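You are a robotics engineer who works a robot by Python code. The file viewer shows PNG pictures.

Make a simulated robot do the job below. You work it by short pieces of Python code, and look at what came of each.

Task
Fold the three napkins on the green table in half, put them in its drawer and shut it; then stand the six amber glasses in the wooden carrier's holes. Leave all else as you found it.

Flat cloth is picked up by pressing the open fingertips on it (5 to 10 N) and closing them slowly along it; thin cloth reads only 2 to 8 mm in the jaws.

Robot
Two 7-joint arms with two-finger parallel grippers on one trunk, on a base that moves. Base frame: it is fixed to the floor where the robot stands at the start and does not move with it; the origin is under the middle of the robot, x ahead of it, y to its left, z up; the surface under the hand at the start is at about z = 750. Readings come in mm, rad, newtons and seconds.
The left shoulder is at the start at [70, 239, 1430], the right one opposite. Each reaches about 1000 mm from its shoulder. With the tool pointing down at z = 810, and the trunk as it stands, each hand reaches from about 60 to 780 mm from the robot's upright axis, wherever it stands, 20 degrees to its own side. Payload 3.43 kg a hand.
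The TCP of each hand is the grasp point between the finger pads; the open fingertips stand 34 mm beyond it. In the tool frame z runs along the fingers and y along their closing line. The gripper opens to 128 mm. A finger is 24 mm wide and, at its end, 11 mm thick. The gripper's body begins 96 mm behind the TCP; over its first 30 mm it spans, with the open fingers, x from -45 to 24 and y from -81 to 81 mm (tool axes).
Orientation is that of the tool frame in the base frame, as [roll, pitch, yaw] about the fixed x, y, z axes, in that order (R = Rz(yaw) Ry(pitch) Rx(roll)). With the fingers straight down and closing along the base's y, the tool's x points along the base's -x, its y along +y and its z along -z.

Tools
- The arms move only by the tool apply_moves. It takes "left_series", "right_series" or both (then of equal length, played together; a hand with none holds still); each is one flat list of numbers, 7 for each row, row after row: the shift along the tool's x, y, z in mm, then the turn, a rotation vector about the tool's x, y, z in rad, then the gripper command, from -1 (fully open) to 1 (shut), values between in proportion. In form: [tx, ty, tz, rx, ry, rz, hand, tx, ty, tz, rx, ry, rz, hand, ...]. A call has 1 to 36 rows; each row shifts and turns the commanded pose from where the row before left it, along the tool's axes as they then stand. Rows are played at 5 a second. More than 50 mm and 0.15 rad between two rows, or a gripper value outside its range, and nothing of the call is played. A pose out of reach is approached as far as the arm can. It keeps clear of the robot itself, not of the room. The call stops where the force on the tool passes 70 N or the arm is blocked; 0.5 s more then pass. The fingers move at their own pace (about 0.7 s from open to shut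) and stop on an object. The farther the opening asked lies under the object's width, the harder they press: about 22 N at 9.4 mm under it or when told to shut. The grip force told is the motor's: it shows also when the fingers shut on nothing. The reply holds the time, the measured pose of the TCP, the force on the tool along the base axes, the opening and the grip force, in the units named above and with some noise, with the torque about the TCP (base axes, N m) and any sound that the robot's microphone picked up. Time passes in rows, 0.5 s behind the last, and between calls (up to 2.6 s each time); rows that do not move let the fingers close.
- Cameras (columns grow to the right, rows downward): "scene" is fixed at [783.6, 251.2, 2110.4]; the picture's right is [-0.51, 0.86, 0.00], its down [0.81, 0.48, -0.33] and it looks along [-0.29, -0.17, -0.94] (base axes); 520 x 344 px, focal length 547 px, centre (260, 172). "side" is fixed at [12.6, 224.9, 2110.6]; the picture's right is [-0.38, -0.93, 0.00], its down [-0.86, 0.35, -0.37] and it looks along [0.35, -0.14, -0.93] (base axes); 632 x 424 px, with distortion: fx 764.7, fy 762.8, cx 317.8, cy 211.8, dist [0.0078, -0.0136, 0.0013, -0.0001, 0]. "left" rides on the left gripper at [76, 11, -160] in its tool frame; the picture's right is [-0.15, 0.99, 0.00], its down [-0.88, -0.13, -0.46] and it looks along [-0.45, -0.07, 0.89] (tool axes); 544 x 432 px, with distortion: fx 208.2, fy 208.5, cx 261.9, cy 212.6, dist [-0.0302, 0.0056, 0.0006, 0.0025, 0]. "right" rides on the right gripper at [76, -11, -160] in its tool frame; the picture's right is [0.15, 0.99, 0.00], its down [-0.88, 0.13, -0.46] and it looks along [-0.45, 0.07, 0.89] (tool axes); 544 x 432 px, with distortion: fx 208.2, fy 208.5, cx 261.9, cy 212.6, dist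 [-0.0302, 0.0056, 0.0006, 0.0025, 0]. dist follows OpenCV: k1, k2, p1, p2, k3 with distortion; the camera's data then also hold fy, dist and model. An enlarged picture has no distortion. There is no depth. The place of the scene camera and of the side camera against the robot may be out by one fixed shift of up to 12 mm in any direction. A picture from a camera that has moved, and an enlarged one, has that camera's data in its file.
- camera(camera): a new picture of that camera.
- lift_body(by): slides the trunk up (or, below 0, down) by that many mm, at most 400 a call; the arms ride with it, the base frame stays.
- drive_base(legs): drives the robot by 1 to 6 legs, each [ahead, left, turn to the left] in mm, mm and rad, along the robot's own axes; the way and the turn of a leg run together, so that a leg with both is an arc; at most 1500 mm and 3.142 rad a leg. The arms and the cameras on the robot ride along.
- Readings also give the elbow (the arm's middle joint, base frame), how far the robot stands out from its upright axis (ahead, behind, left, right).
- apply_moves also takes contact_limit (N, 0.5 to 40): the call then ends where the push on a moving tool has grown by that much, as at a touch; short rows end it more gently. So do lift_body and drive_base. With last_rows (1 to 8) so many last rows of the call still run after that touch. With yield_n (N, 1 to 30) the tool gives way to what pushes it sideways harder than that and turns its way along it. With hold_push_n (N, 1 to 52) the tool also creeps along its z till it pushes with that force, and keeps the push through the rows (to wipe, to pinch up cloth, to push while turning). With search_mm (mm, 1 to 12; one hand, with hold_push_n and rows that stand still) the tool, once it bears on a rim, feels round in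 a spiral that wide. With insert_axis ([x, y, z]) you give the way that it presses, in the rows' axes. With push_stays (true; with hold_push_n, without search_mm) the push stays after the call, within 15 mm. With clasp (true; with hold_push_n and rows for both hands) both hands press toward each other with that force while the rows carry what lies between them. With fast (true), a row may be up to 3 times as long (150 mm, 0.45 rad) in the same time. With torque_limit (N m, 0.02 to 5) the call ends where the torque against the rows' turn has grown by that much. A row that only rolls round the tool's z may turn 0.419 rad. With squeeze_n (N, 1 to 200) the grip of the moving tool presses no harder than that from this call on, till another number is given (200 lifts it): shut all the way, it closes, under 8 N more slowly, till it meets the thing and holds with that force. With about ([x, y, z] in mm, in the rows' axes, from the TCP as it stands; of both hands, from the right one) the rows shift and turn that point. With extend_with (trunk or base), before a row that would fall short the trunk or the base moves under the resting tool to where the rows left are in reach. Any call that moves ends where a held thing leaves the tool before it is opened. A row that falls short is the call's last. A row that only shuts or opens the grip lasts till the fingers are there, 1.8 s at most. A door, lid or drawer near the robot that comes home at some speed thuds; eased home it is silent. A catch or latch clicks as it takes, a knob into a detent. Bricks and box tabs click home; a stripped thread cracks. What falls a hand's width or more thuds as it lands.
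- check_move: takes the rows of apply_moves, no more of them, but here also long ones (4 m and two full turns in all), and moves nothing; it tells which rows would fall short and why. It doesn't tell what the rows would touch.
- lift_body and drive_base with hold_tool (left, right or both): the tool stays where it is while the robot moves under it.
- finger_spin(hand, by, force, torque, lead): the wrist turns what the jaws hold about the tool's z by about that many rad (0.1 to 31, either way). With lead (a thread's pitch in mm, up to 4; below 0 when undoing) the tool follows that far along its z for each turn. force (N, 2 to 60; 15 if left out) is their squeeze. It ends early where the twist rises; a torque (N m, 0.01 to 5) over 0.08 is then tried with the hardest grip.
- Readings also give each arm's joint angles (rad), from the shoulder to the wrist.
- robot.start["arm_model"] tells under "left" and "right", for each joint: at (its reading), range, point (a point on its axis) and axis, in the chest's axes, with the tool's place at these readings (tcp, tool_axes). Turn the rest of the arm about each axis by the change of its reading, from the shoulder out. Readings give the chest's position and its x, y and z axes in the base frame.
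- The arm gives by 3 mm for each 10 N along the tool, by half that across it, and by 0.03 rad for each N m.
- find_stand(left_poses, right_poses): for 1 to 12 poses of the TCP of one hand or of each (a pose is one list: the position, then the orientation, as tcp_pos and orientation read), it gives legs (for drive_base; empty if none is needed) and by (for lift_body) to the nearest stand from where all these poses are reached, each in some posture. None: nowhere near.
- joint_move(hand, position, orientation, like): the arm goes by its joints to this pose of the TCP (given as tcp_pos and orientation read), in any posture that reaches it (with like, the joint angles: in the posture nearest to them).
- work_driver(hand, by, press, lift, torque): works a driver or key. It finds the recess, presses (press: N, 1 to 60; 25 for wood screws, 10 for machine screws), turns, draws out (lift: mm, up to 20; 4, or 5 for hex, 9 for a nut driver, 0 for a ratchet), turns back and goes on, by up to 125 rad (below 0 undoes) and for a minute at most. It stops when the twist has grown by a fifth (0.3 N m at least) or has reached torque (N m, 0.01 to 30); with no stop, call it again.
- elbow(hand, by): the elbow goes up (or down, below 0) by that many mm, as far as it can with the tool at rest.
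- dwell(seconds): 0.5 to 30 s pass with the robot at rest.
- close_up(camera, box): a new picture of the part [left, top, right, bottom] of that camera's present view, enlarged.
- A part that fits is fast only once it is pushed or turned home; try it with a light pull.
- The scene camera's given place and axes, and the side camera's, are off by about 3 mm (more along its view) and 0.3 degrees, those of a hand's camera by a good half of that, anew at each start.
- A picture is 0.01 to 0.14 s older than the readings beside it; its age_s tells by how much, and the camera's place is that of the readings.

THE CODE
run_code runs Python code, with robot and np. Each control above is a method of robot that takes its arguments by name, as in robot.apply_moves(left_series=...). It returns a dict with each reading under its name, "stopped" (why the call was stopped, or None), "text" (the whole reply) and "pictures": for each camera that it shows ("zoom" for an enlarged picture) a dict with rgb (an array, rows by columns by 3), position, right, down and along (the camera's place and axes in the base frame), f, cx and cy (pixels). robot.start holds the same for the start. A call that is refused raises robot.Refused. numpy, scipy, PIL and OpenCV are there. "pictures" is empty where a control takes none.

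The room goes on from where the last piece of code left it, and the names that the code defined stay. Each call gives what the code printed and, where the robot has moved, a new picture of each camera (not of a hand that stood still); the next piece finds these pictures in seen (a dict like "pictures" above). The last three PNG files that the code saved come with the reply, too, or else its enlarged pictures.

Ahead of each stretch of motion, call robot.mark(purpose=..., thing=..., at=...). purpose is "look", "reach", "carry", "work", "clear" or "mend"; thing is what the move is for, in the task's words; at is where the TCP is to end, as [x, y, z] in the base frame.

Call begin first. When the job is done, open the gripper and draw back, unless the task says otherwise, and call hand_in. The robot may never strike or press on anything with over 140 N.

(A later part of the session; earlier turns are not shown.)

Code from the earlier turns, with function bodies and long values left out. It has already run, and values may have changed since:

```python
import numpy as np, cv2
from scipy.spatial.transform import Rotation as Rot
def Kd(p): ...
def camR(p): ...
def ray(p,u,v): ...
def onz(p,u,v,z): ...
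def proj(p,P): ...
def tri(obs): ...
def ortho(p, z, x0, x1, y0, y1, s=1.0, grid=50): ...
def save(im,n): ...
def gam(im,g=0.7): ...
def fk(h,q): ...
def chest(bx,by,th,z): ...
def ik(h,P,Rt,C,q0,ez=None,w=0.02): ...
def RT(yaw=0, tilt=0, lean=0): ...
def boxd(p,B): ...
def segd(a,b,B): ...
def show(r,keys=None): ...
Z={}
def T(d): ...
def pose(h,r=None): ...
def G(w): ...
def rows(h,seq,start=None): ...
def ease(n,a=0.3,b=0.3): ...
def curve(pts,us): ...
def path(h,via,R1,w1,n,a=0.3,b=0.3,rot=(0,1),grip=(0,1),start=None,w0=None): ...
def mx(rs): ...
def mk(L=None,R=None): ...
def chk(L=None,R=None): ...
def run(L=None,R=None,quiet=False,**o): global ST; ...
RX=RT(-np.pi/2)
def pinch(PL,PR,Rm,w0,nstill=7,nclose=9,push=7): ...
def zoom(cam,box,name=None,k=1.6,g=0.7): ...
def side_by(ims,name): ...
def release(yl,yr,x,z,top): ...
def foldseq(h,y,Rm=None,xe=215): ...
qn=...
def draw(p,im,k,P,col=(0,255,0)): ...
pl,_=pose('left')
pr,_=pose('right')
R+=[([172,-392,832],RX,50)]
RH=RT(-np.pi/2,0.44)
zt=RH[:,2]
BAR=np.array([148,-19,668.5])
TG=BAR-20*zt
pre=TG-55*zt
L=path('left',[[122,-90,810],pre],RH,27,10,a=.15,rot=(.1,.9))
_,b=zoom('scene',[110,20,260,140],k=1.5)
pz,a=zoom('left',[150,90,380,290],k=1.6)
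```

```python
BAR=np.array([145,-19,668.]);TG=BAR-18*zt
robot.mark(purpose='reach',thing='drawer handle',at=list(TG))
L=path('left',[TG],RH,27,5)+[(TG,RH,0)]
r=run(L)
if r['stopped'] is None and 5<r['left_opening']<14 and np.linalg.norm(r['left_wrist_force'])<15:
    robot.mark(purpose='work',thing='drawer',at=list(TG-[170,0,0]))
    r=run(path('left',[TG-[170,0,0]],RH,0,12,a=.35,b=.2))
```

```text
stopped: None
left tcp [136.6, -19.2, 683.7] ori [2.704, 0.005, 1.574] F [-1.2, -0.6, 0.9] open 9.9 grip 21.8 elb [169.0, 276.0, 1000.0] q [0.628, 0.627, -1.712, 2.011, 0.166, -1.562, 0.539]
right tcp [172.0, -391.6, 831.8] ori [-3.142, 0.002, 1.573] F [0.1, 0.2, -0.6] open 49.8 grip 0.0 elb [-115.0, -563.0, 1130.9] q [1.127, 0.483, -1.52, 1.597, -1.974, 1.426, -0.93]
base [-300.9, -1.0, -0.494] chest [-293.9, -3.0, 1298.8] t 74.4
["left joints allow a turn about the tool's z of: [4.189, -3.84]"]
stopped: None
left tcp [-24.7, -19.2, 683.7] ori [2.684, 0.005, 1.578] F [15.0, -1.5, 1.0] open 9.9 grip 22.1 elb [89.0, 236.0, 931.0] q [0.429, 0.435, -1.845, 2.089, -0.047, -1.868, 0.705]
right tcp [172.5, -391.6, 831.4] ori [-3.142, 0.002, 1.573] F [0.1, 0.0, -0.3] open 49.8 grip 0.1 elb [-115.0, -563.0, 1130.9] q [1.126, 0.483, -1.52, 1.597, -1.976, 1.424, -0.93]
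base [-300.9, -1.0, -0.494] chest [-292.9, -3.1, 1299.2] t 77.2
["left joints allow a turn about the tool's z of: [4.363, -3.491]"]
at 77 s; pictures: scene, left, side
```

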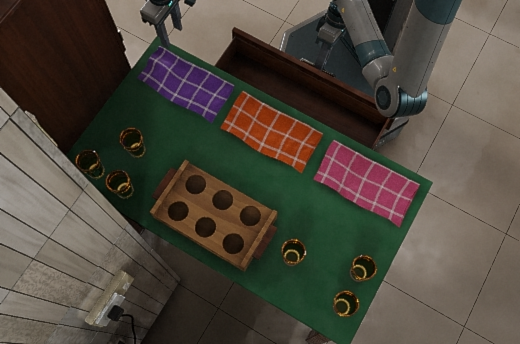

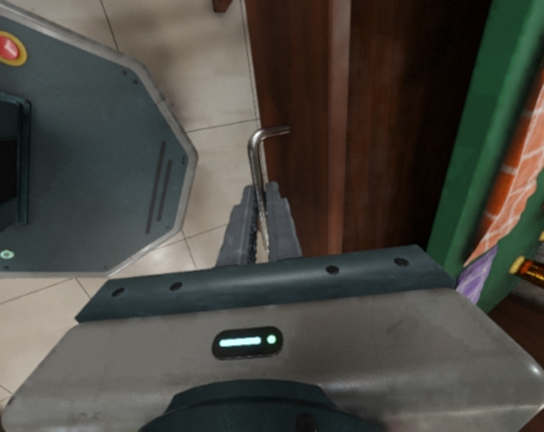

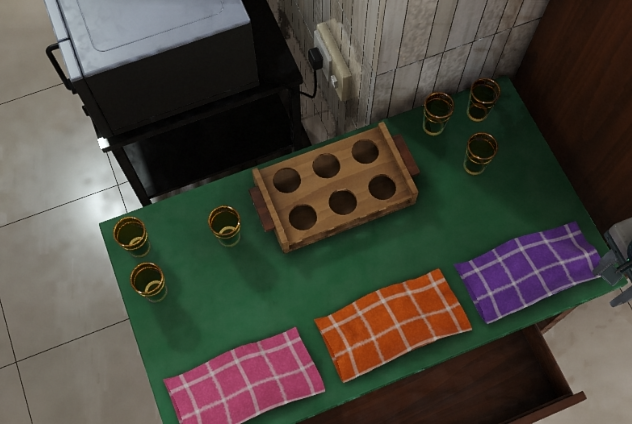

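```python
robot.mark(purpose='work',thing='drawer',at=[-140,-19,685])
p,R_=pose('left');b0=p+18*R_[:,2]
L=[]
n=10
for i in range(n):
    f=(i+1)/n;Rm=RT(-np.pi/2,0.455-0.2*f)
    L.append((np.array([b0[0]-118*f,-19,667.7])-18*Rm[:,2],Rm,0))
r=run(L,contact_limit=14)
```

```text
stopped: None
left tcp [-139.2, -19.2, 685.8] ori [2.887, 0.002, 1.574] F [14.1, -4.1, -3.5] open 9.9 grip 22.5 elb [30.0, 228.0, 902.0] q [0.293, 0.351, -1.843, 2.121, -0.002, -1.88, 0.738]
right tcp [172.5, -392.0, 831.3] ori [-3.142, 0.0, 1.573] F [-0.1, 0.1, -0.5] open 49.8 grip 0.0 elb [-115.1, -563.0, 1132.0] q [1.126, 0.482, -1.52, 1.595, -1.976, 1.424, -0.932]
base [-300.9, -1.1, -0.494] chest [-293.1, -3.6, 1299.6] t 82.5
["left joints allow a turn about the tool's z of: [4.538, -3.316]"]
at 82 s; pictures: scene, left, side
```

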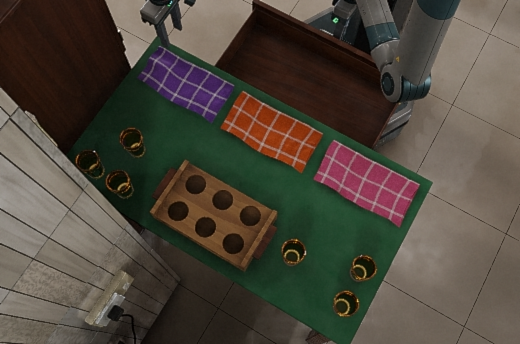

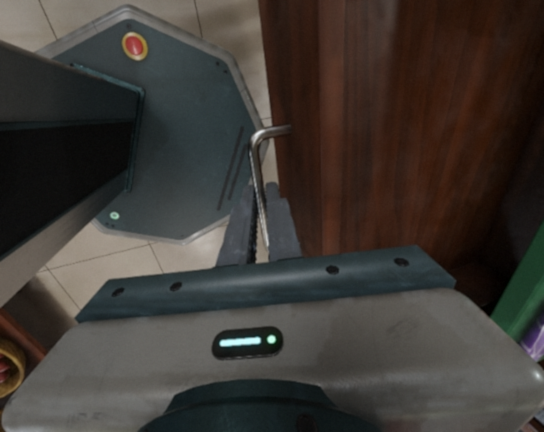

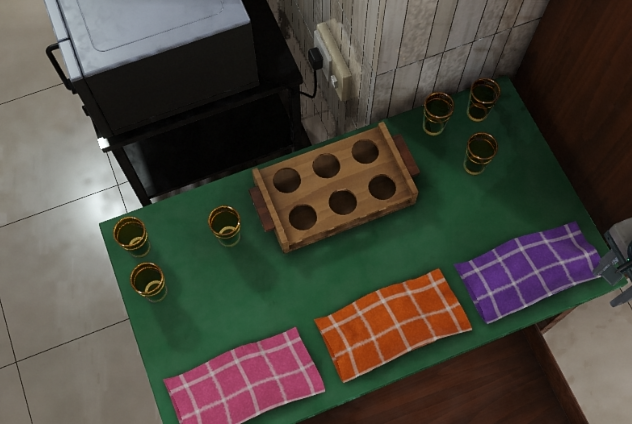

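```python
P5=dict(seen)
Z['ds'],a=zoom('scene',[205,0,425,160],'d1',k=2.4,g=0.45)
Z['dd'],b=zoom('side',[470,290,632,424],'d2',k=2,g=0.45)
SH_scene=np.array([7,7,0]);SH_side=np.array([0,5,0])
def shifted(p,sh): q=dict(p);q['position']=np.array(p['position'])+sh;return q
pzn=robot.close_up(camera='side',box=[150,200,632,424])['pictures']['zoom']
pzs=robot.close_up(camera='scene',box=[130,30,440,240])['pictures']['zoom']
save(np.vstack([gam(ortho(shifted(pzs,SH_scene),755,160,350,-470,430,2.0)),gam(ortho(shifted(pzn,SH_side),755,160,350,-470,430,2.0))]),'o_n.png')
```

```text
at 82 s; pictures: d1.png, d2.png, o_n.png
```

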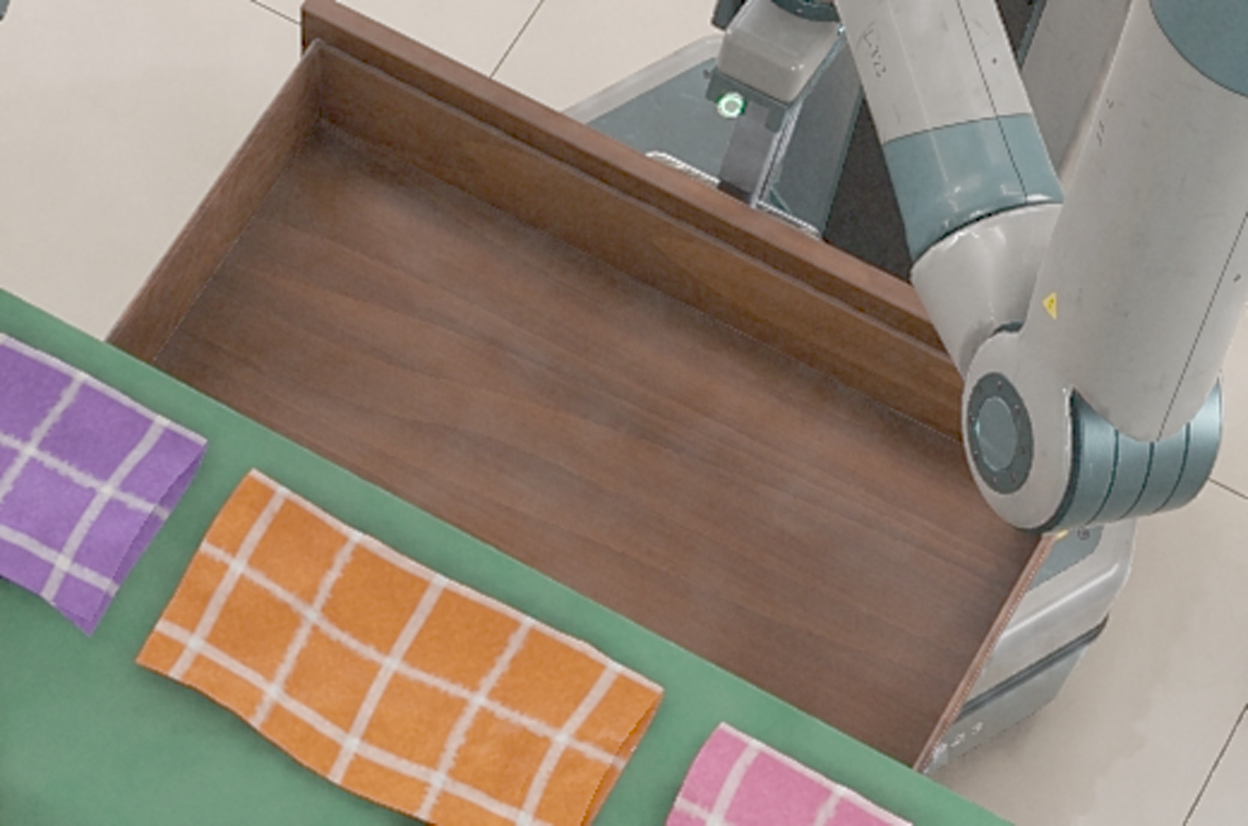

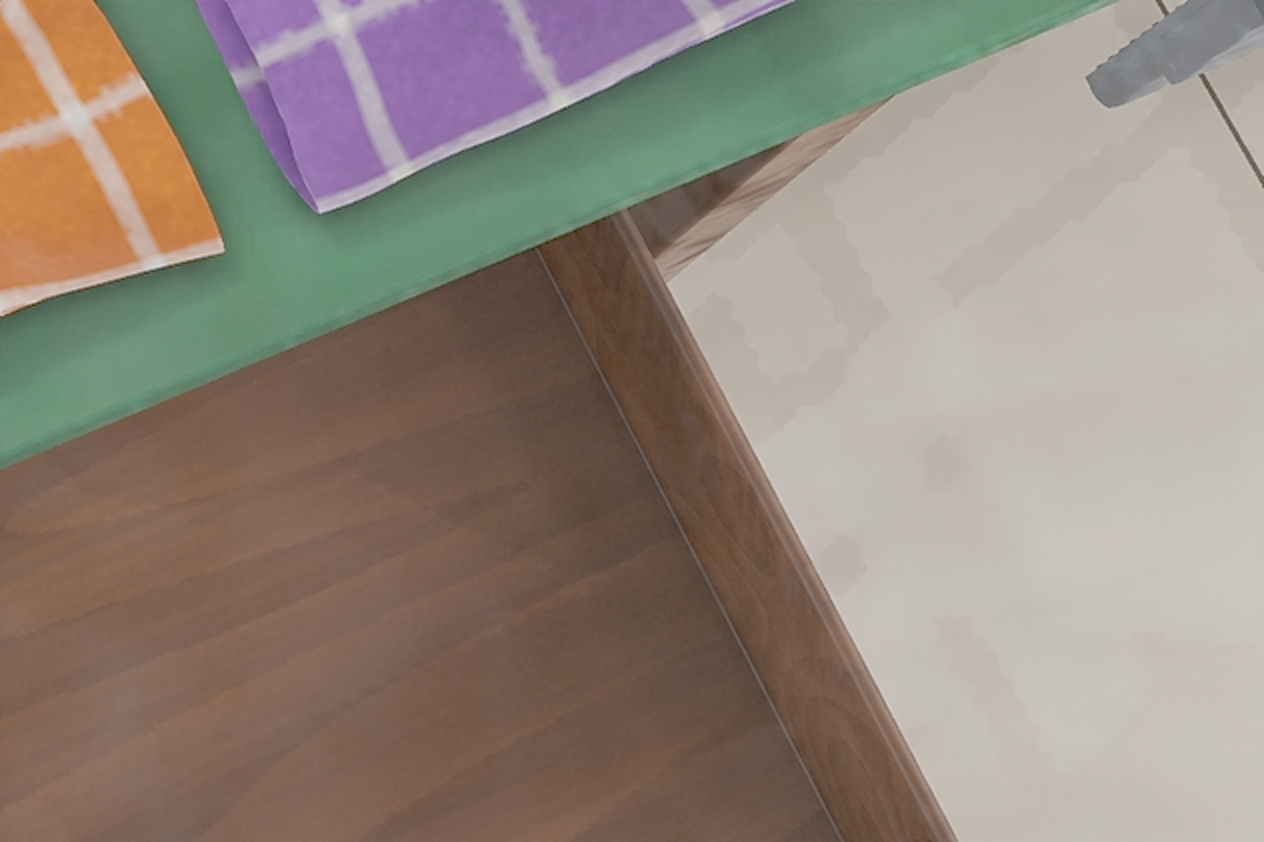

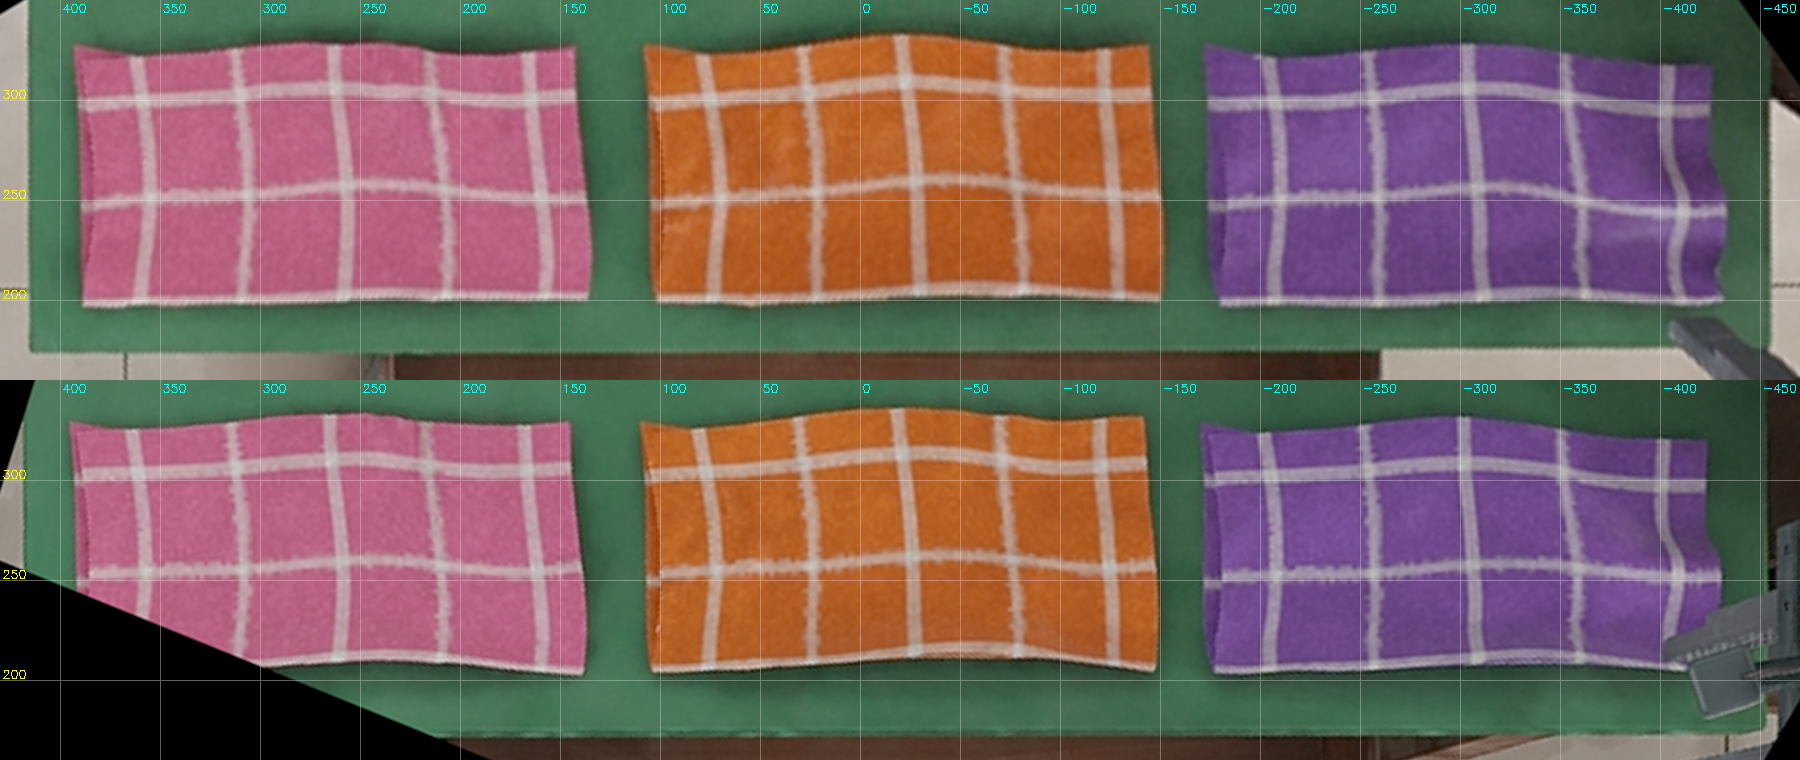

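```python
ds=shifted(Z['ds'],SH_scene);dd=shifted(Z['dd'],SH_side)
def onax(p,u,v,ax,val):
    o,r_=ray(p,u,v);return (o+r_*(val-o[ax])/r_[ax]).round(1)
print('front top outer corner',onax(ds,303/2.4,8/2.4,2,722),' mid outer',onax(ds,600/2.4,128/2.4,2,722),'mid inner',onax(ds,590/2.4,150/2.4,2,722))
for zt_ in(690,700,710):
    a=onax(ds,322/2.4,47/2.4,2,zt_);b=onax(ds,320/2.4,120/2.4,0,a[0]);c=onax(dd,610/2,215/2,2,zt_);d=onax(dd,540/2,252/2,1,c[1]);e=onax(ds,985/2.4,640/2.4,2,zt_)
    print(zt_,'inner top corner',a,'floor corner',b,'| side top',c,'floor',d,'| left wall',e)
```

```text
front top outer corner [ -87.  -290.8  722. ]  mid outer [-104.1 -101.3  722. ] mid inner [-88.2 -99.1 722. ]
690 inner top corner [ -89.3 -279.4  690. ] floor corner [ -89.3 -281.4  614.5] | side top [ 178.8 -277.6  690. ] floor [ 185.1 -277.6  617. ] | left wall [ 55.4 232.9 690. ]
700 inner top corner [ -83.1 -275.6  700. ] floor corner [ -83.1 -277.6  625.1] | side top [ 177.7 -274.   700. ] floor [ 183.9 -274.   627.6] | left wall [ 60.5 233.1 700. ]
710 inner top corner [ -76.9 -271.9  710. ] floor corner [ -76.9 -273.8  635.6] | side top [ 176.5 -270.5  710. ] floor [ 182.7 -270.5  637.9] | left wall [ 65.7 233.3 710. ]
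at 82 s; pictures: none, as the robot has not moved
```

```python
p,R_=pose('left');b0=p+18*R_[:,2];print(b0)
L=[]
n=7
for i in range(n):
    f=(i+1)/n;Rm=RT(-np.pi/2,0.255-0.13*f)
    L.append((np.array([b0[0]-75*f,-19,668.3])-18*Rm[:,2],Rm,0))
c=chk(L)
def P6(P,Rm): return [float(x) for x in P]+[float(x) for x in Rot.from_matrix(Rm).as_euler('xyz')]
def stand(lp,rp):
    kw={}
    if lp:kw['left_poses']=[P6(*a) for a in lp]
    if rp:kw['right_poses']=[P6(*a) for a in rp]
    r=robot.find_stand(**kw);print(r['text']);return r
_=stand([([x,y+93,z],RX) for x,y,z in [(215,-300,786),(150,-136,915),(0,-136,670)]],[([x,y-93,z],RX) for x,y,z in [(215,-300,786),(150,-136,915),(0,-136,670)]])
for (bx,by,th,z) in [(-295,0,0.1,1300),(-370,0,0.1,1300)]:
    C=chest(bx,by,th,z);print('stand',bx,by,th,z)
    for x,yc,zz in [(215,265,786),(15,60,800),(-125,60,675),(-140,60,780)]:
        o=''
        for h,y in (('left',yc+93),('right',yc-93)):
            q,e,pts=ik(h,np.array([x,y,zz]),RX,C,qn[h])
            o+=f"  {h} e{e:.0f} q {q.round(1)} elb {pts[3].round()}"
        print('  ',x,zz,o)
```

```text
[-134.66658981  -19.22031612  668.38024744]
{'left_series': (np.float64(10.4), np.float64(0.019), 7)}
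every row is in reach
legs: []
by: -100.0
stand -295 0 0.1 1300
   215 786   left e0 q [ 0.9  0.8 -1.4  1.7  1.1 -1.3 -0.8] elb [ -28.  569. 1125.]  right e0 q [ 0.9 -0.  -1.5  1.3 -2.2  1.5 -0.1] elb [ 143. -157. 1055.]
   15 800   left e0 q [ 0.8  0.6 -1.6  2.3  0.8 -1.7 -0. ] elb [ -20.  489. 1032.]  right e0 q [ 0.7  0.5 -1.5  2.3 -2.4  1.8  0.2] elb [  64. -364.  990.]
   -125 675   left e0 q [ 0.4  0.6 -1.7  2.2  0.3 -1.5  0. ] elb [-134.  487.  965.]  right e0 q [ 0.3  0.4 -1.7  2.1 -2.9  1.6  0.2] elb [ -57. -364.  918.]
   -140 780   left e0 q [ 0.5  0.6 -1.7  2.5  0.4 -1.8  0.1] elb [-115.  488.  972.]  right e0 q [ 0.4  0.4 -1.7  2.4 -2.8  2.   0.3] elb [ -43. -341.  917.]
stand -370 0 0.1 1300
   215 786   left e0 q [ 1.   0.7 -1.4  1.5  1.2 -1.3 -0.9] elb [ -59.  530. 1119.]  right e0 q [ 1.  -0.1 -1.4  1.1 -2.1  1.4 -0.3] elb [  79. -132. 1081.]
   15 800   left e0 q [ 0.8  0.6 -1.5  2.1  0.9 -1.6 -0.2] elb [ -63.  482. 1055.]  right e0 q [ 0.8  0.5 -1.5  2.1 -2.3  1.7  0.1] elb [  20. -371. 1022.]
   -125 675   left e0 q [ 0.5  0.6 -1.7  2.1  0.5 -1.5 -0.1] elb [-165.  482.  979.]  right e0 q [ 0.4  0.4 -1.6  2.  -2.7  1.6  0.1] elb [ -90. -368.  938.]
   -140 780   left e0 q [ 0.6  0.6 -1.6  2.4  0.6 -1.7  0. ] elb [-143.  491.  999.]  right e0 q [ 0.5  0.4 -1.6  2.3 -2.6  1.9  0.3] elb [ -65. -356.  948.]
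at 82 s; pictures: scene, side
```

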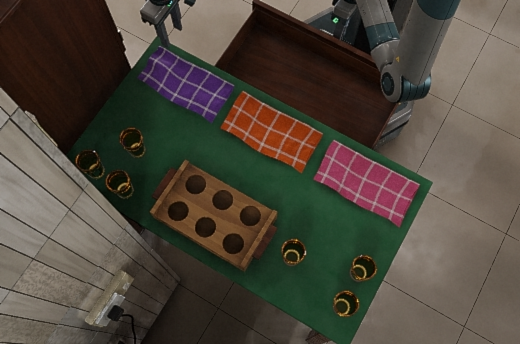

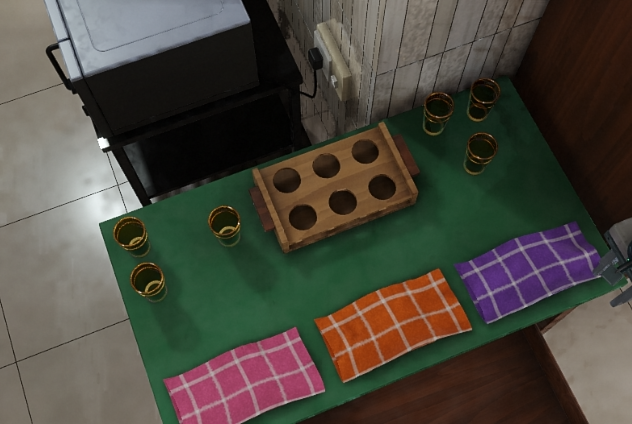

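```python
robot.mark(purpose='work',thing='drawer',at=[-210,-19,686])
r=run(L,contact_limit=12)
p,R_=pose('left');print('bar',p+18*R_[:,2])
```

```text
stopped: stopped in row 3 (left hand): the force on the tool changed by as much as was asked; the commanded pose now lies on the row's line, as far along as the tool got
left tcp [-156.9, -19.3, 686.1] ori [2.913, -0.002, 1.581] F [3.2, 0.5, -0.2] open 9.9 grip 22.1 elb [21.0, 225.0, 898.0] q [0.276, 0.333, -1.843, 2.117, 0.01, -1.883, 0.752]
right tcp [171.1, -391.8, 831.9] ori [3.14, 0.002, 1.573] F [0.0, 0.2, -0.4] open 49.8 grip 0.1 elb [-116.0, -563.0, 1131.0] q [1.126, 0.482, -1.52, 1.593, -1.974, 1.424, -0.932]
base [-301.4, -1.0, -0.494] chest [-295.5, -2.9, 1299.2] t 84.3
["left joints allow a turn about the tool's z of: [4.538, -3.142]", "stopped in row 3 (left hand): the force on the tool changed by as much as was asked; the commanded pose now lies on the row's line, as far along as the tool got"]
bar [-152.82164389  -19.22331903  668.56828213]
at 84 s; pictures: scene, left, side
```

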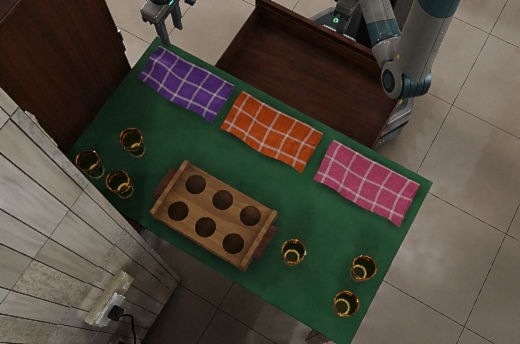

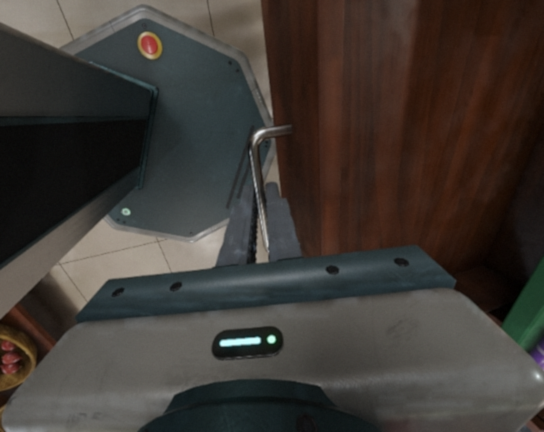

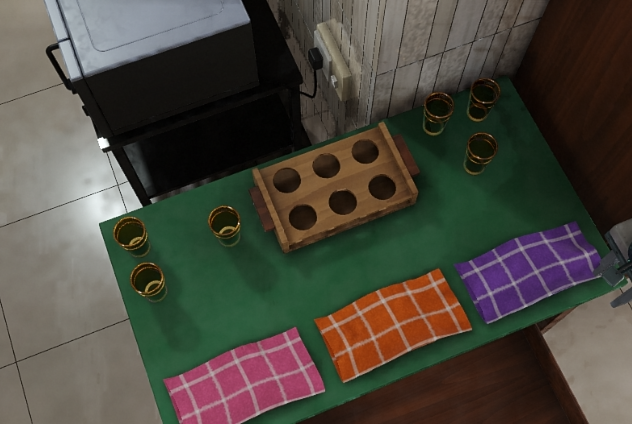

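```python
p,R_=pose('left');zt2=R_[:,2]
robot.mark(purpose='clear',thing='drawer handle',at=list(p-45*zt2))
A=[(p,R_,26),(p-12*zt2,R_,26),(p-40*zt2,R_,26)]
B=path('left',[[-150,-25,775],[-40,-80,815],[150,-185,825],[210,-207,806]],RX,34,14,a=0,b=.3,rot=(0,.6),start=(A[-1][0],R_),w0=26)
pr,Rr=pose('right')
Rs=[(pr,Rr,50)]*8+path('right',[[209,-393,806]],RX,34,6)
c=chk(A+B)
if 'every row' in c['text']:
    r=run(A,quiet=True)
    robot.mark(purpose='reach',thing='purple napkin',at=[210,-207,806])
    r=run(B,Rs)
    P6_=dict(seen)
    pa,a=zoom('right',[190,80,400,250]);pb,b=zoom('left',[200,120,390,270]);side_by([a,b],'pin')
```

```text
{'left_series': (np.float64(39.4), np.float64(0.031), 17)}
every row is in reach
stopped: None
left tcp [211.1, -206.7, 805.3] ori [-3.138, 0.0, 1.573] F [0.6, 0.0, -0.4] open 35.0 grip 0.0 elb [274.0, 110.0, 1150.0] q [1.213, 0.379, -1.772, 1.672, 1.19, -1.285, 0.305]
right tcp [209.6, -392.7, 806.0] ori [-3.14, 0.004, 1.573] F [-0.7, 0.4, 0.1] open 33.4 grip 0.1 elb [-89.0, -537.0, 1122.0] q [1.117, 0.393, -1.525, 1.412, -1.976, 1.381, -1.016]
base [-300.9, -1.0, -0.494] chest [-292.8, -3.8, 1299.0] t 90.4
["left joints allow a turn about the tool's z of: [3.316, -3.316]", "right joints allow a turn about the tool's z of: [4.538, -1.92]"]
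at 90 s; pictures: scene, right, left, side, pin.png
```

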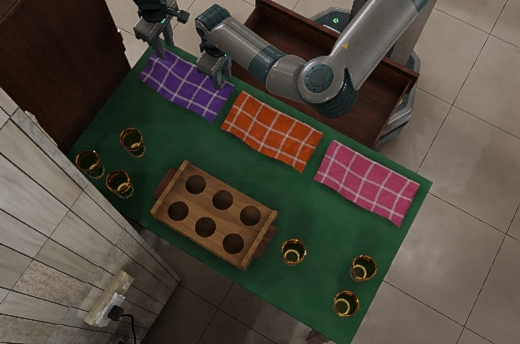

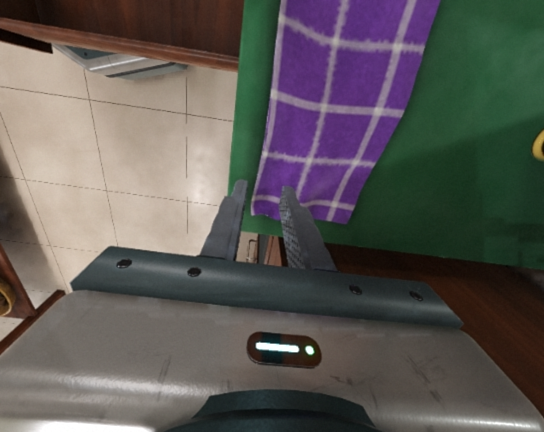

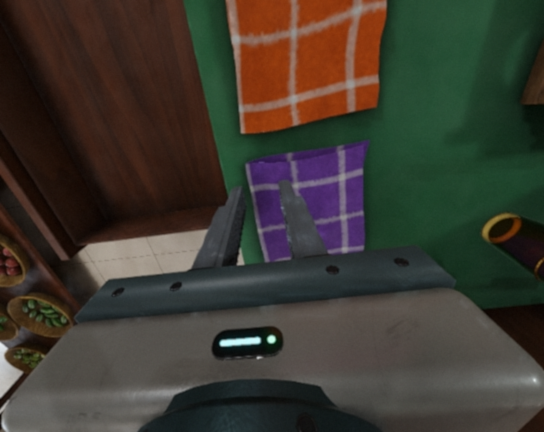

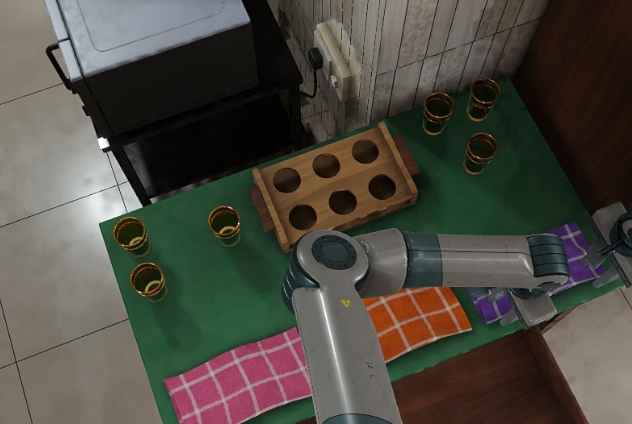

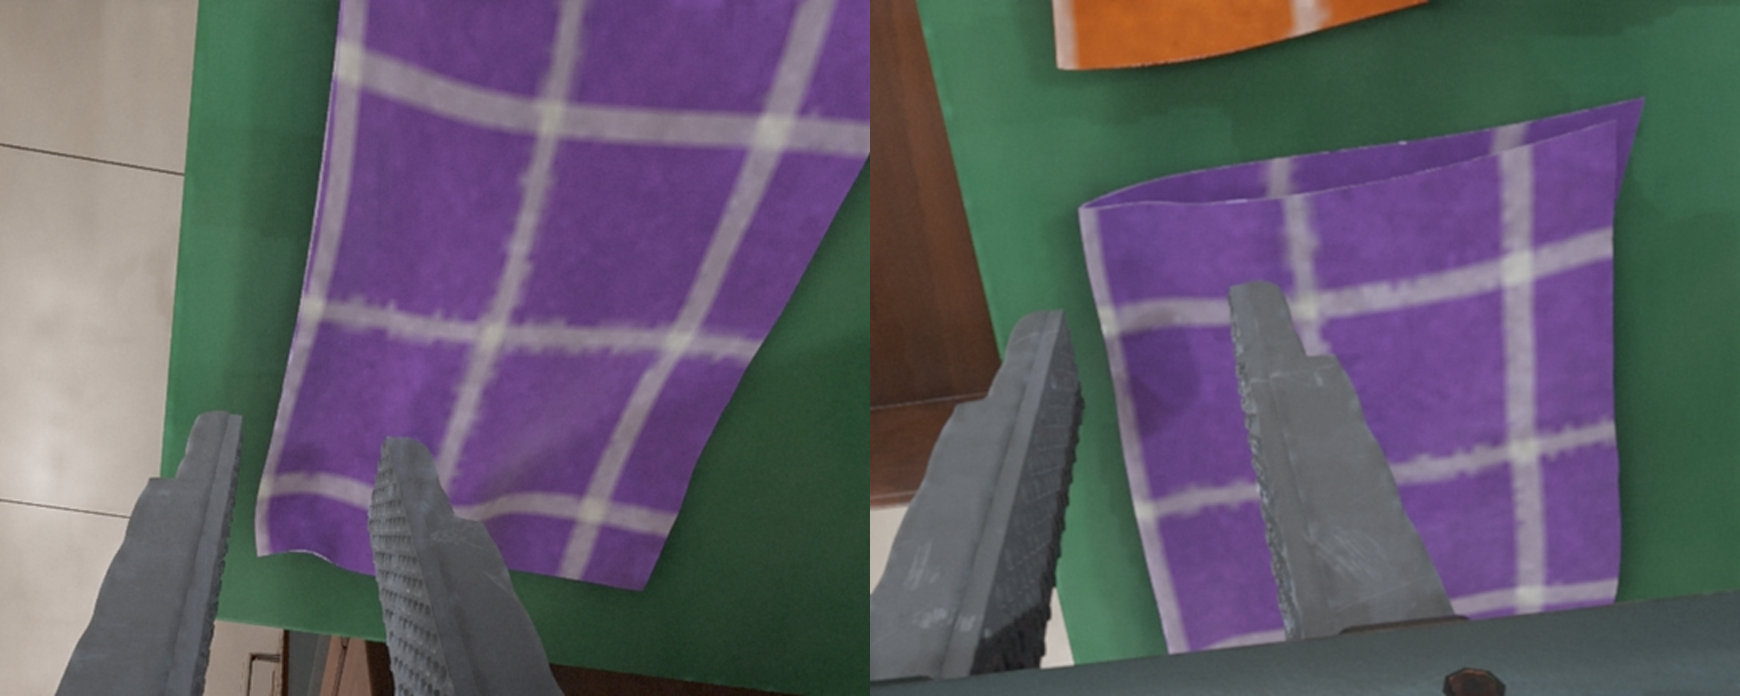

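```python
print(onz(pa,275/1.6,430/1.6,762),onz(pb,(1105-870)/1.6,330/1.6,762))
def pinch_edge(PL,PR,w0=34,dx=15,nstill=6,nclose=9,push=6):
    out={}
    for h,P in(('left',PL),('right',PR)):
        P=np.array(P,float)
        out[h]=[(P,RX,w0)]*nstill+[(P+[dx*(i+1)/nclose,0,0],RX,w0*(1-(i+1)/nclose)) for i in range(nclose)]+[(P+[dx,0,0],RX,0)]*2
    return run(out['left'],out['right'],hold_push_n=push)
robot.mark(purpose='reach',thing='purple napkin',at=[225,-207,787])
r=pinch_edge([210.5,-207,796],[209.5,-393,796])
pa,a=zoom('right',[190,80,400,250]);pb,b=zoom('left',[200,120,390,270]);side_by([a,b],'pin')
_=zoom('scene',[110,20,260,140],'sd',k=1.5)
```

```text
[ 203.33057759 -389.12266445  762.        ] [ 200.24035304 -207.88518257  762.        ]
stopped: None
left tcp [223.0, -207.8, 785.9] ori [-3.138, -0.002, 1.567] F [-4.4, 0.2, 5.9] open 4.6 grip 3.2 elb [269.0, 108.0, 1139.0] q [1.187, 0.368, -1.772, 1.595, 1.187, -1.257, 0.244]
right tcp [223.5, -393.4, 785.8] ori [-3.14, 0.0, 1.564] F [-4.2, 1.1, 5.0] open 7.2 grip 5.8 elb [-79.0, -521.0, 1113.0] q [1.1, 0.347, -1.529, 1.302, -1.974, 1.342, -1.065]
base [-300.9, -1.0, -0.494] chest [-294.7, -3.0, 1299.0] t 94.1
["left joints allow a turn about the tool's z of: [3.316, -3.665]", "right joints allow a turn about the tool's z of: [4.538, -1.92]"]
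at 94 s; pictures: scene, right, left, side, pin.png, sd.png
```

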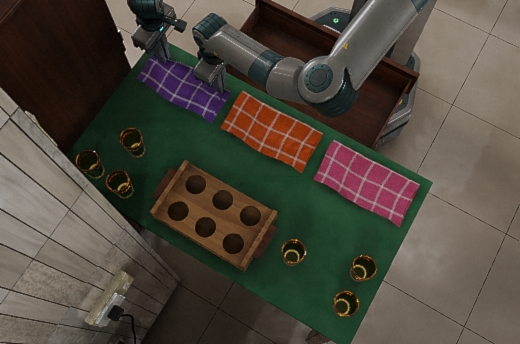

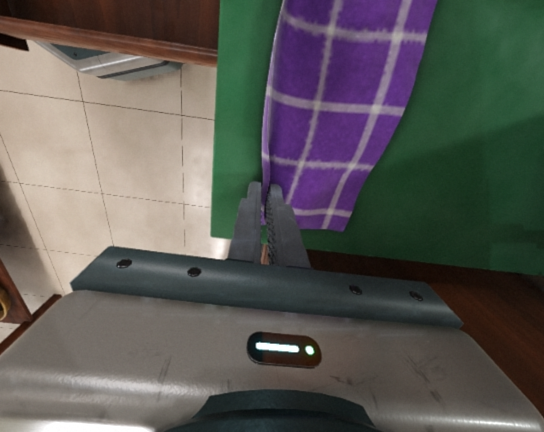

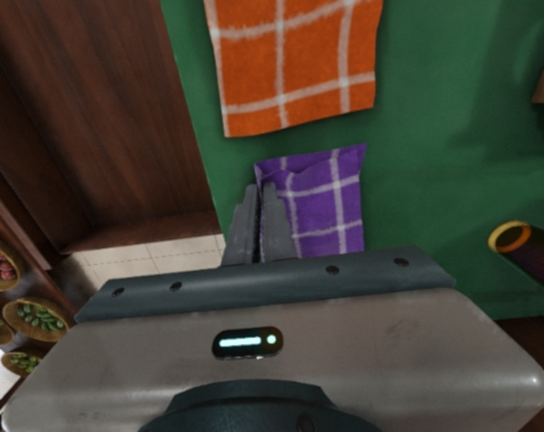

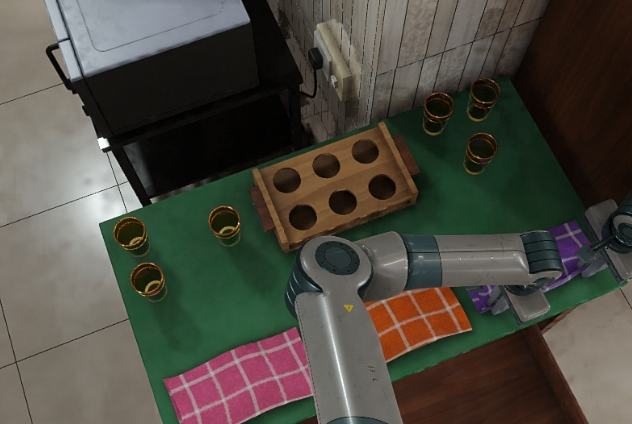

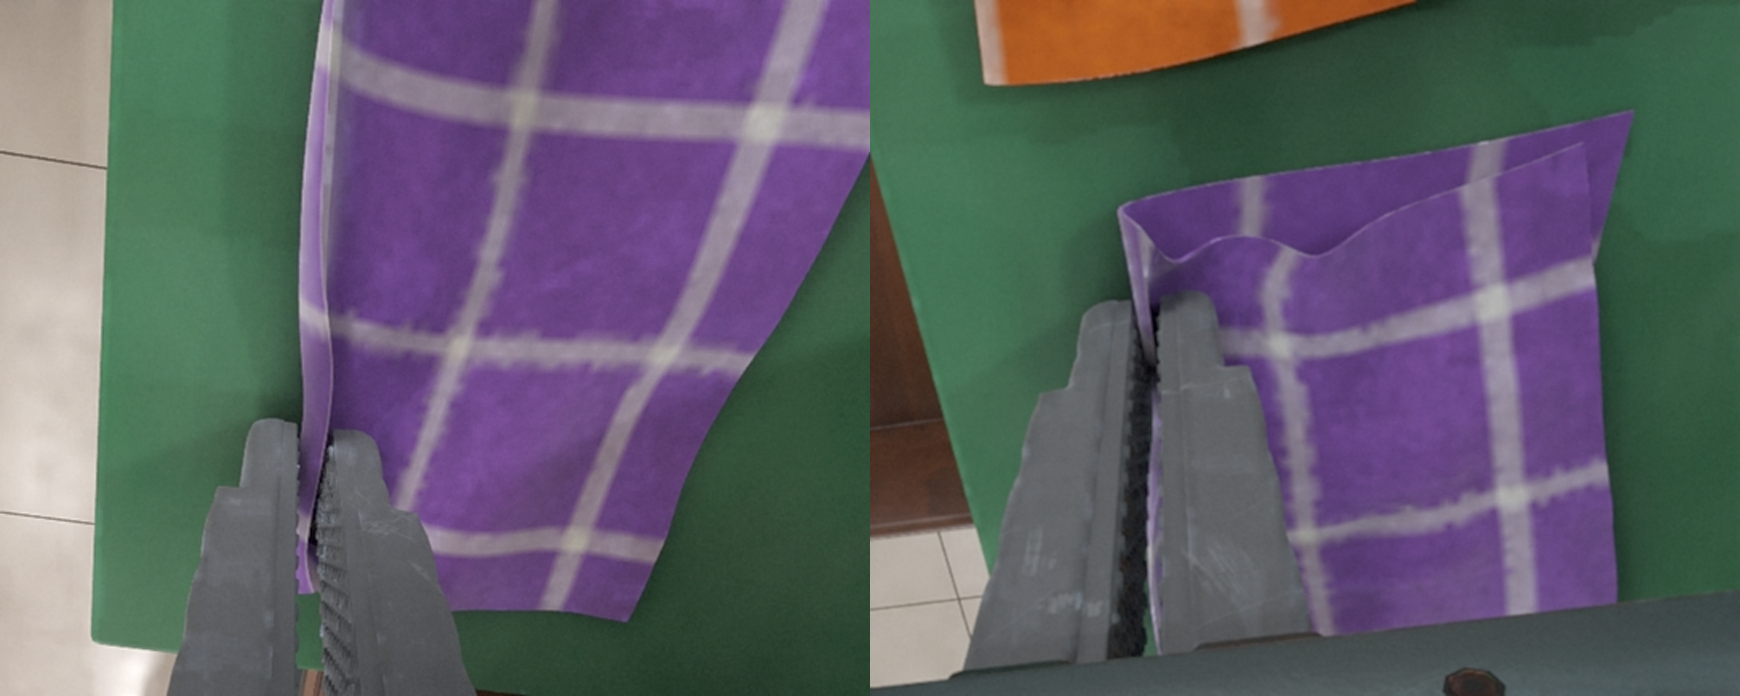

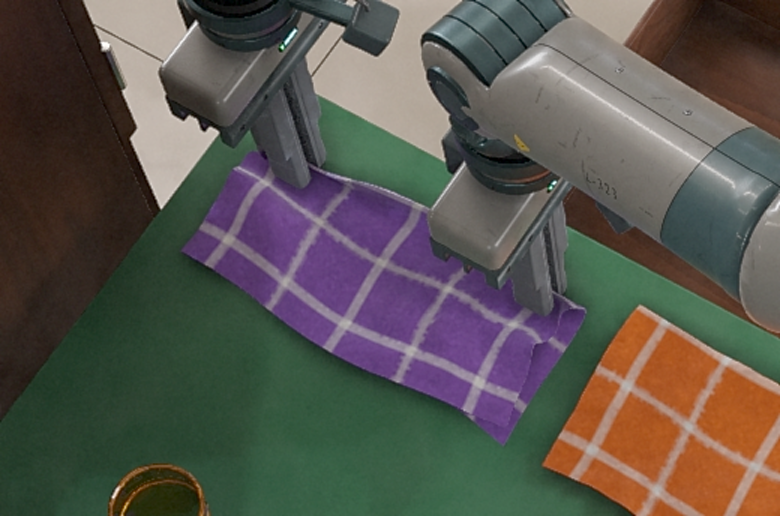

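```python
robot.mark(purpose='carry',thing='purple napkin',at=[150,-43,805])
pl,Rl=pose('left');pr,Rr=pose('right')
via=[(222,0,865),(205,2,920),(165,30,928),(150,115,905),(150,162,855),(150,164,805)]
L=[(pl,Rl,0)]+path('left',[[x,-207.5+dy,z] for x,dy,z in via],RX,0,22,a=.2,b=.2,w0=0)
R=[(pr,Rr,0)]+path('right',[[x,-393.5+dy,z] for x,dy,z in via],RX,0,22,a=.2,b=.2,w0=0)
ext=[(135,765),(100,730),(60,692),(30,672),(-5,680),(-8,720)]
c=chk(L+[([x,-43.5,z],RX,0) for x,z in ext],R+[([x,-229.5,z],RX,0) for x,z in ext])
if 'every row' in c['text']:
    r=run(L,R)
    pa,a=zoom('right',[170,0,400,260]);pb,b=zoom('left',[200,110,330,240]);side_by([a,b],'pin')
    _,a=zoom('side',[380,300,600,424],k=1.4);_,b=zoom('scene',[200,10,350,130],k=1.5);side_by([a,b],'sd')
```

```text
{'left_series': (np.float64(55.2), np.float64(0.0), 29), 'right_series': (np.float64(55.2), np.float64(0.0), 29)}
every row is in reach
stopped: None
left tcp [151.9, -43.1, 801.6] ori [3.142, 0.005, 1.569] F [0.7, 0.3, -0.1] open 1.9 grip 22.0 elb [271.0, 255.0, 1147.0] q [1.143, 0.709, -1.855, 2.136, 0.967, -1.299, 0.478]
right tcp [150.7, -228.7, 803.0] ori [-3.142, 0.0, 1.573] F [-0.2, 0.4, 0.2] open 1.9 grip 22.4 elb [-63.0, -488.0, 1090.0] q [1.056, 0.262, -1.606, 1.696, -2.091, 1.471, -0.595]
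base [-300.9, -1.0, -0.494] chest [-293.0, -2.3, 1298.2] t 99.9
["left joints allow a turn about the tool's z of: [3.84, -3.142]", "right joints allow a turn about the tool's z of: [4.189, -2.618]"]
at 100 s; pictures: scene, right, left, side, pin.png, sd.png
```

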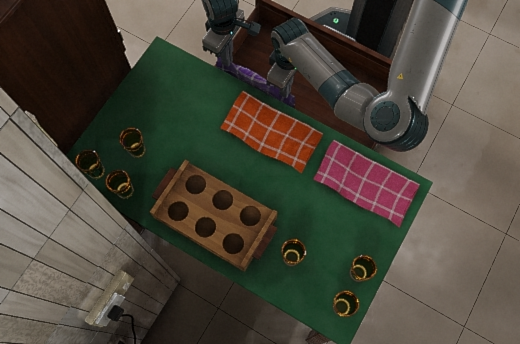

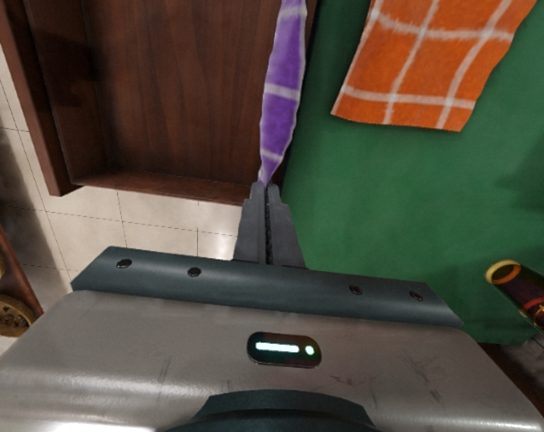

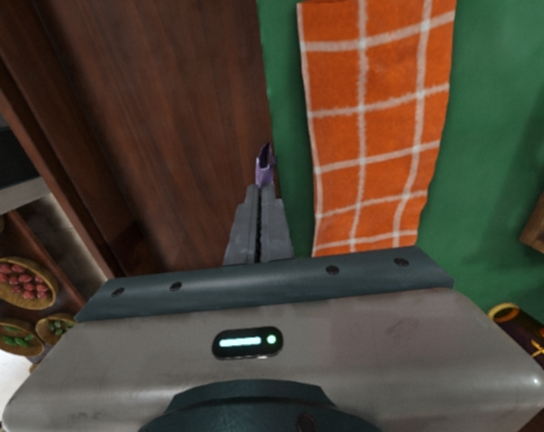

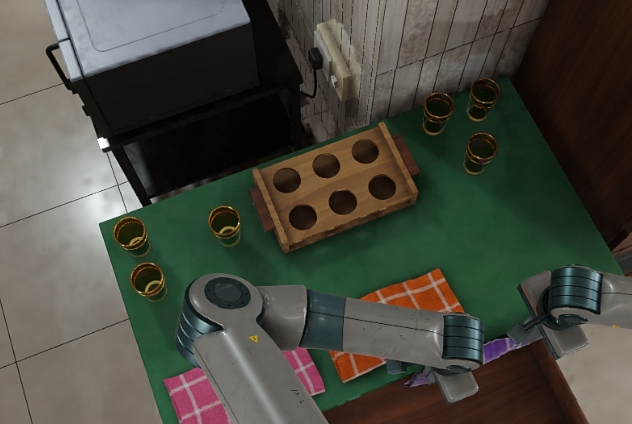

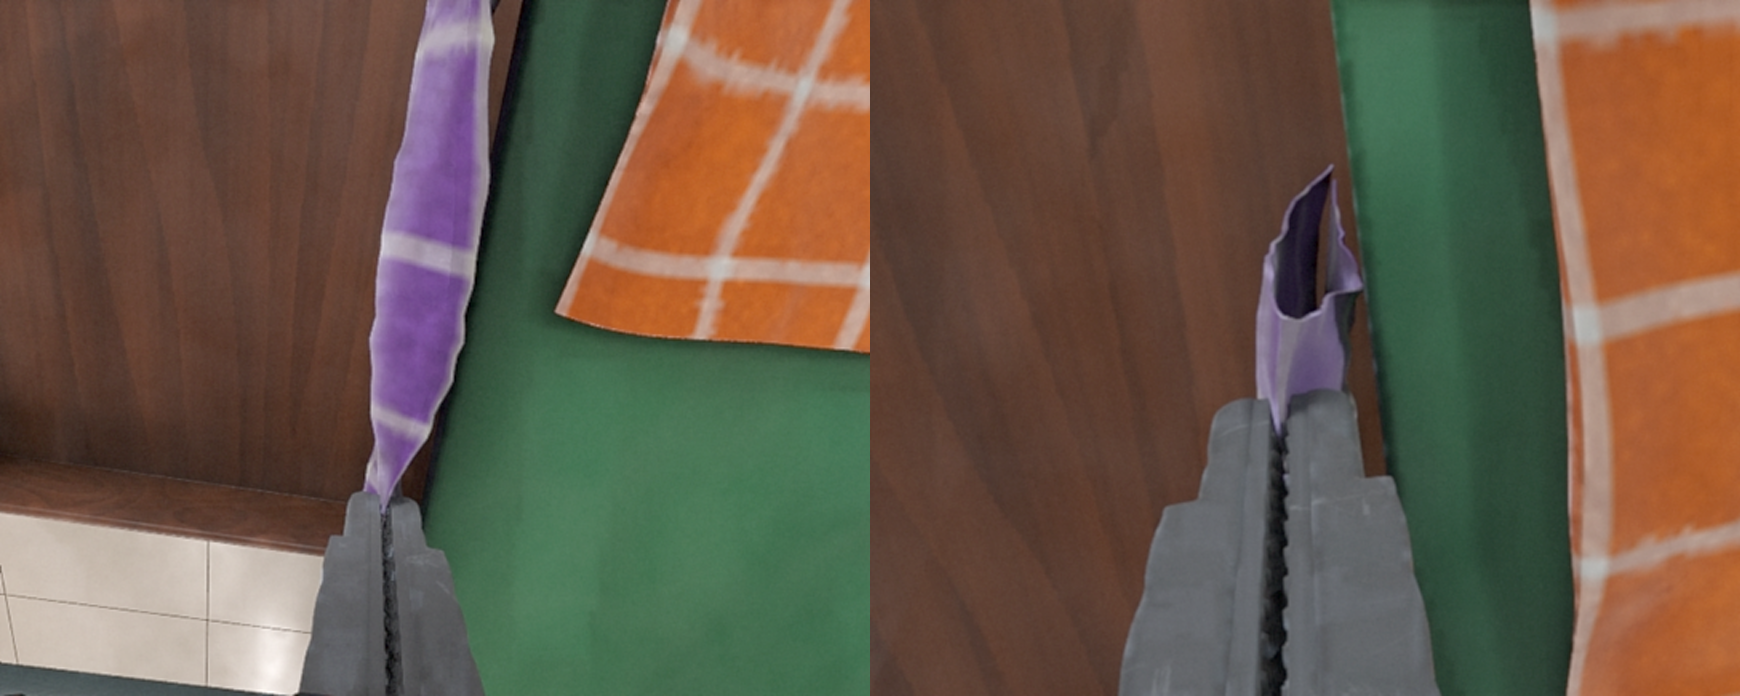

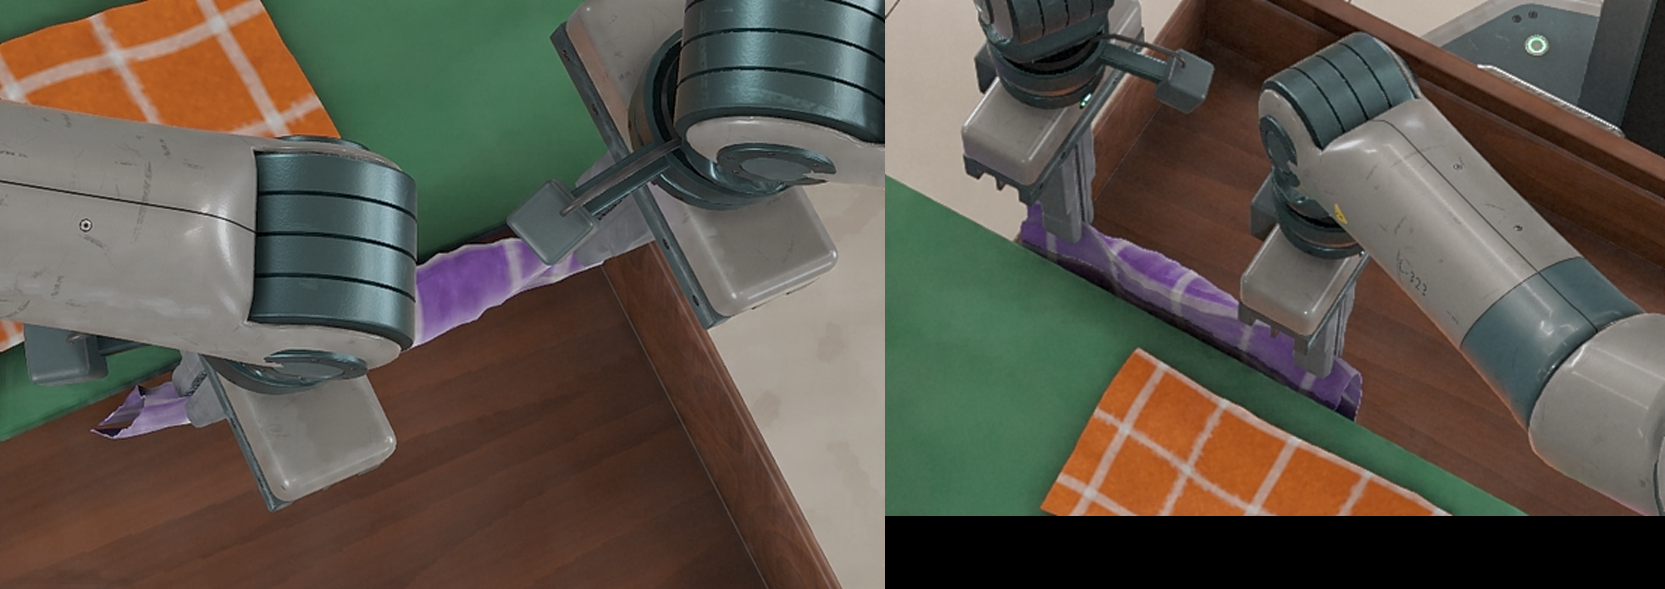

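```python
pq,a=zoom('right',[40,130,260,230],'sd',k=2,g=0.4)
o1,r1=ray(pa,200/1.6,478/1.6);o2,r2=ray(dd,700/2,565/2)
A_=np.array([[r1[1],-r2[1]],[r1[2],-r2[2]]]);t=np.linalg.solve(A_,(o2-o1)[1:]);print('floor junction',o1+t[0]*r1,o2+t[1]*r2)
o1,r1=ray(pa,200/1.6,530/1.6);o2,r2=ray(dd,780/2,530/2)
A_=np.array([[r1[1],-r2[1]],[r1[2],-r2[2]]]);t=np.linalg.solve(A_,(o2-o1)[1:]);print('wall top',o1+t[0]*r1,o2+t[1]*r2)
```

```text
floor junction [  33.05225496 -287.72100773  586.5001796 ] [  80.96601432 -287.72100773  586.5001796 ]
wall top [  65.66131791 -275.30292447  700.98227159] [  75.99565756 -275.30292447  700.98227159]
at 100 s; pictures: sd.png
```

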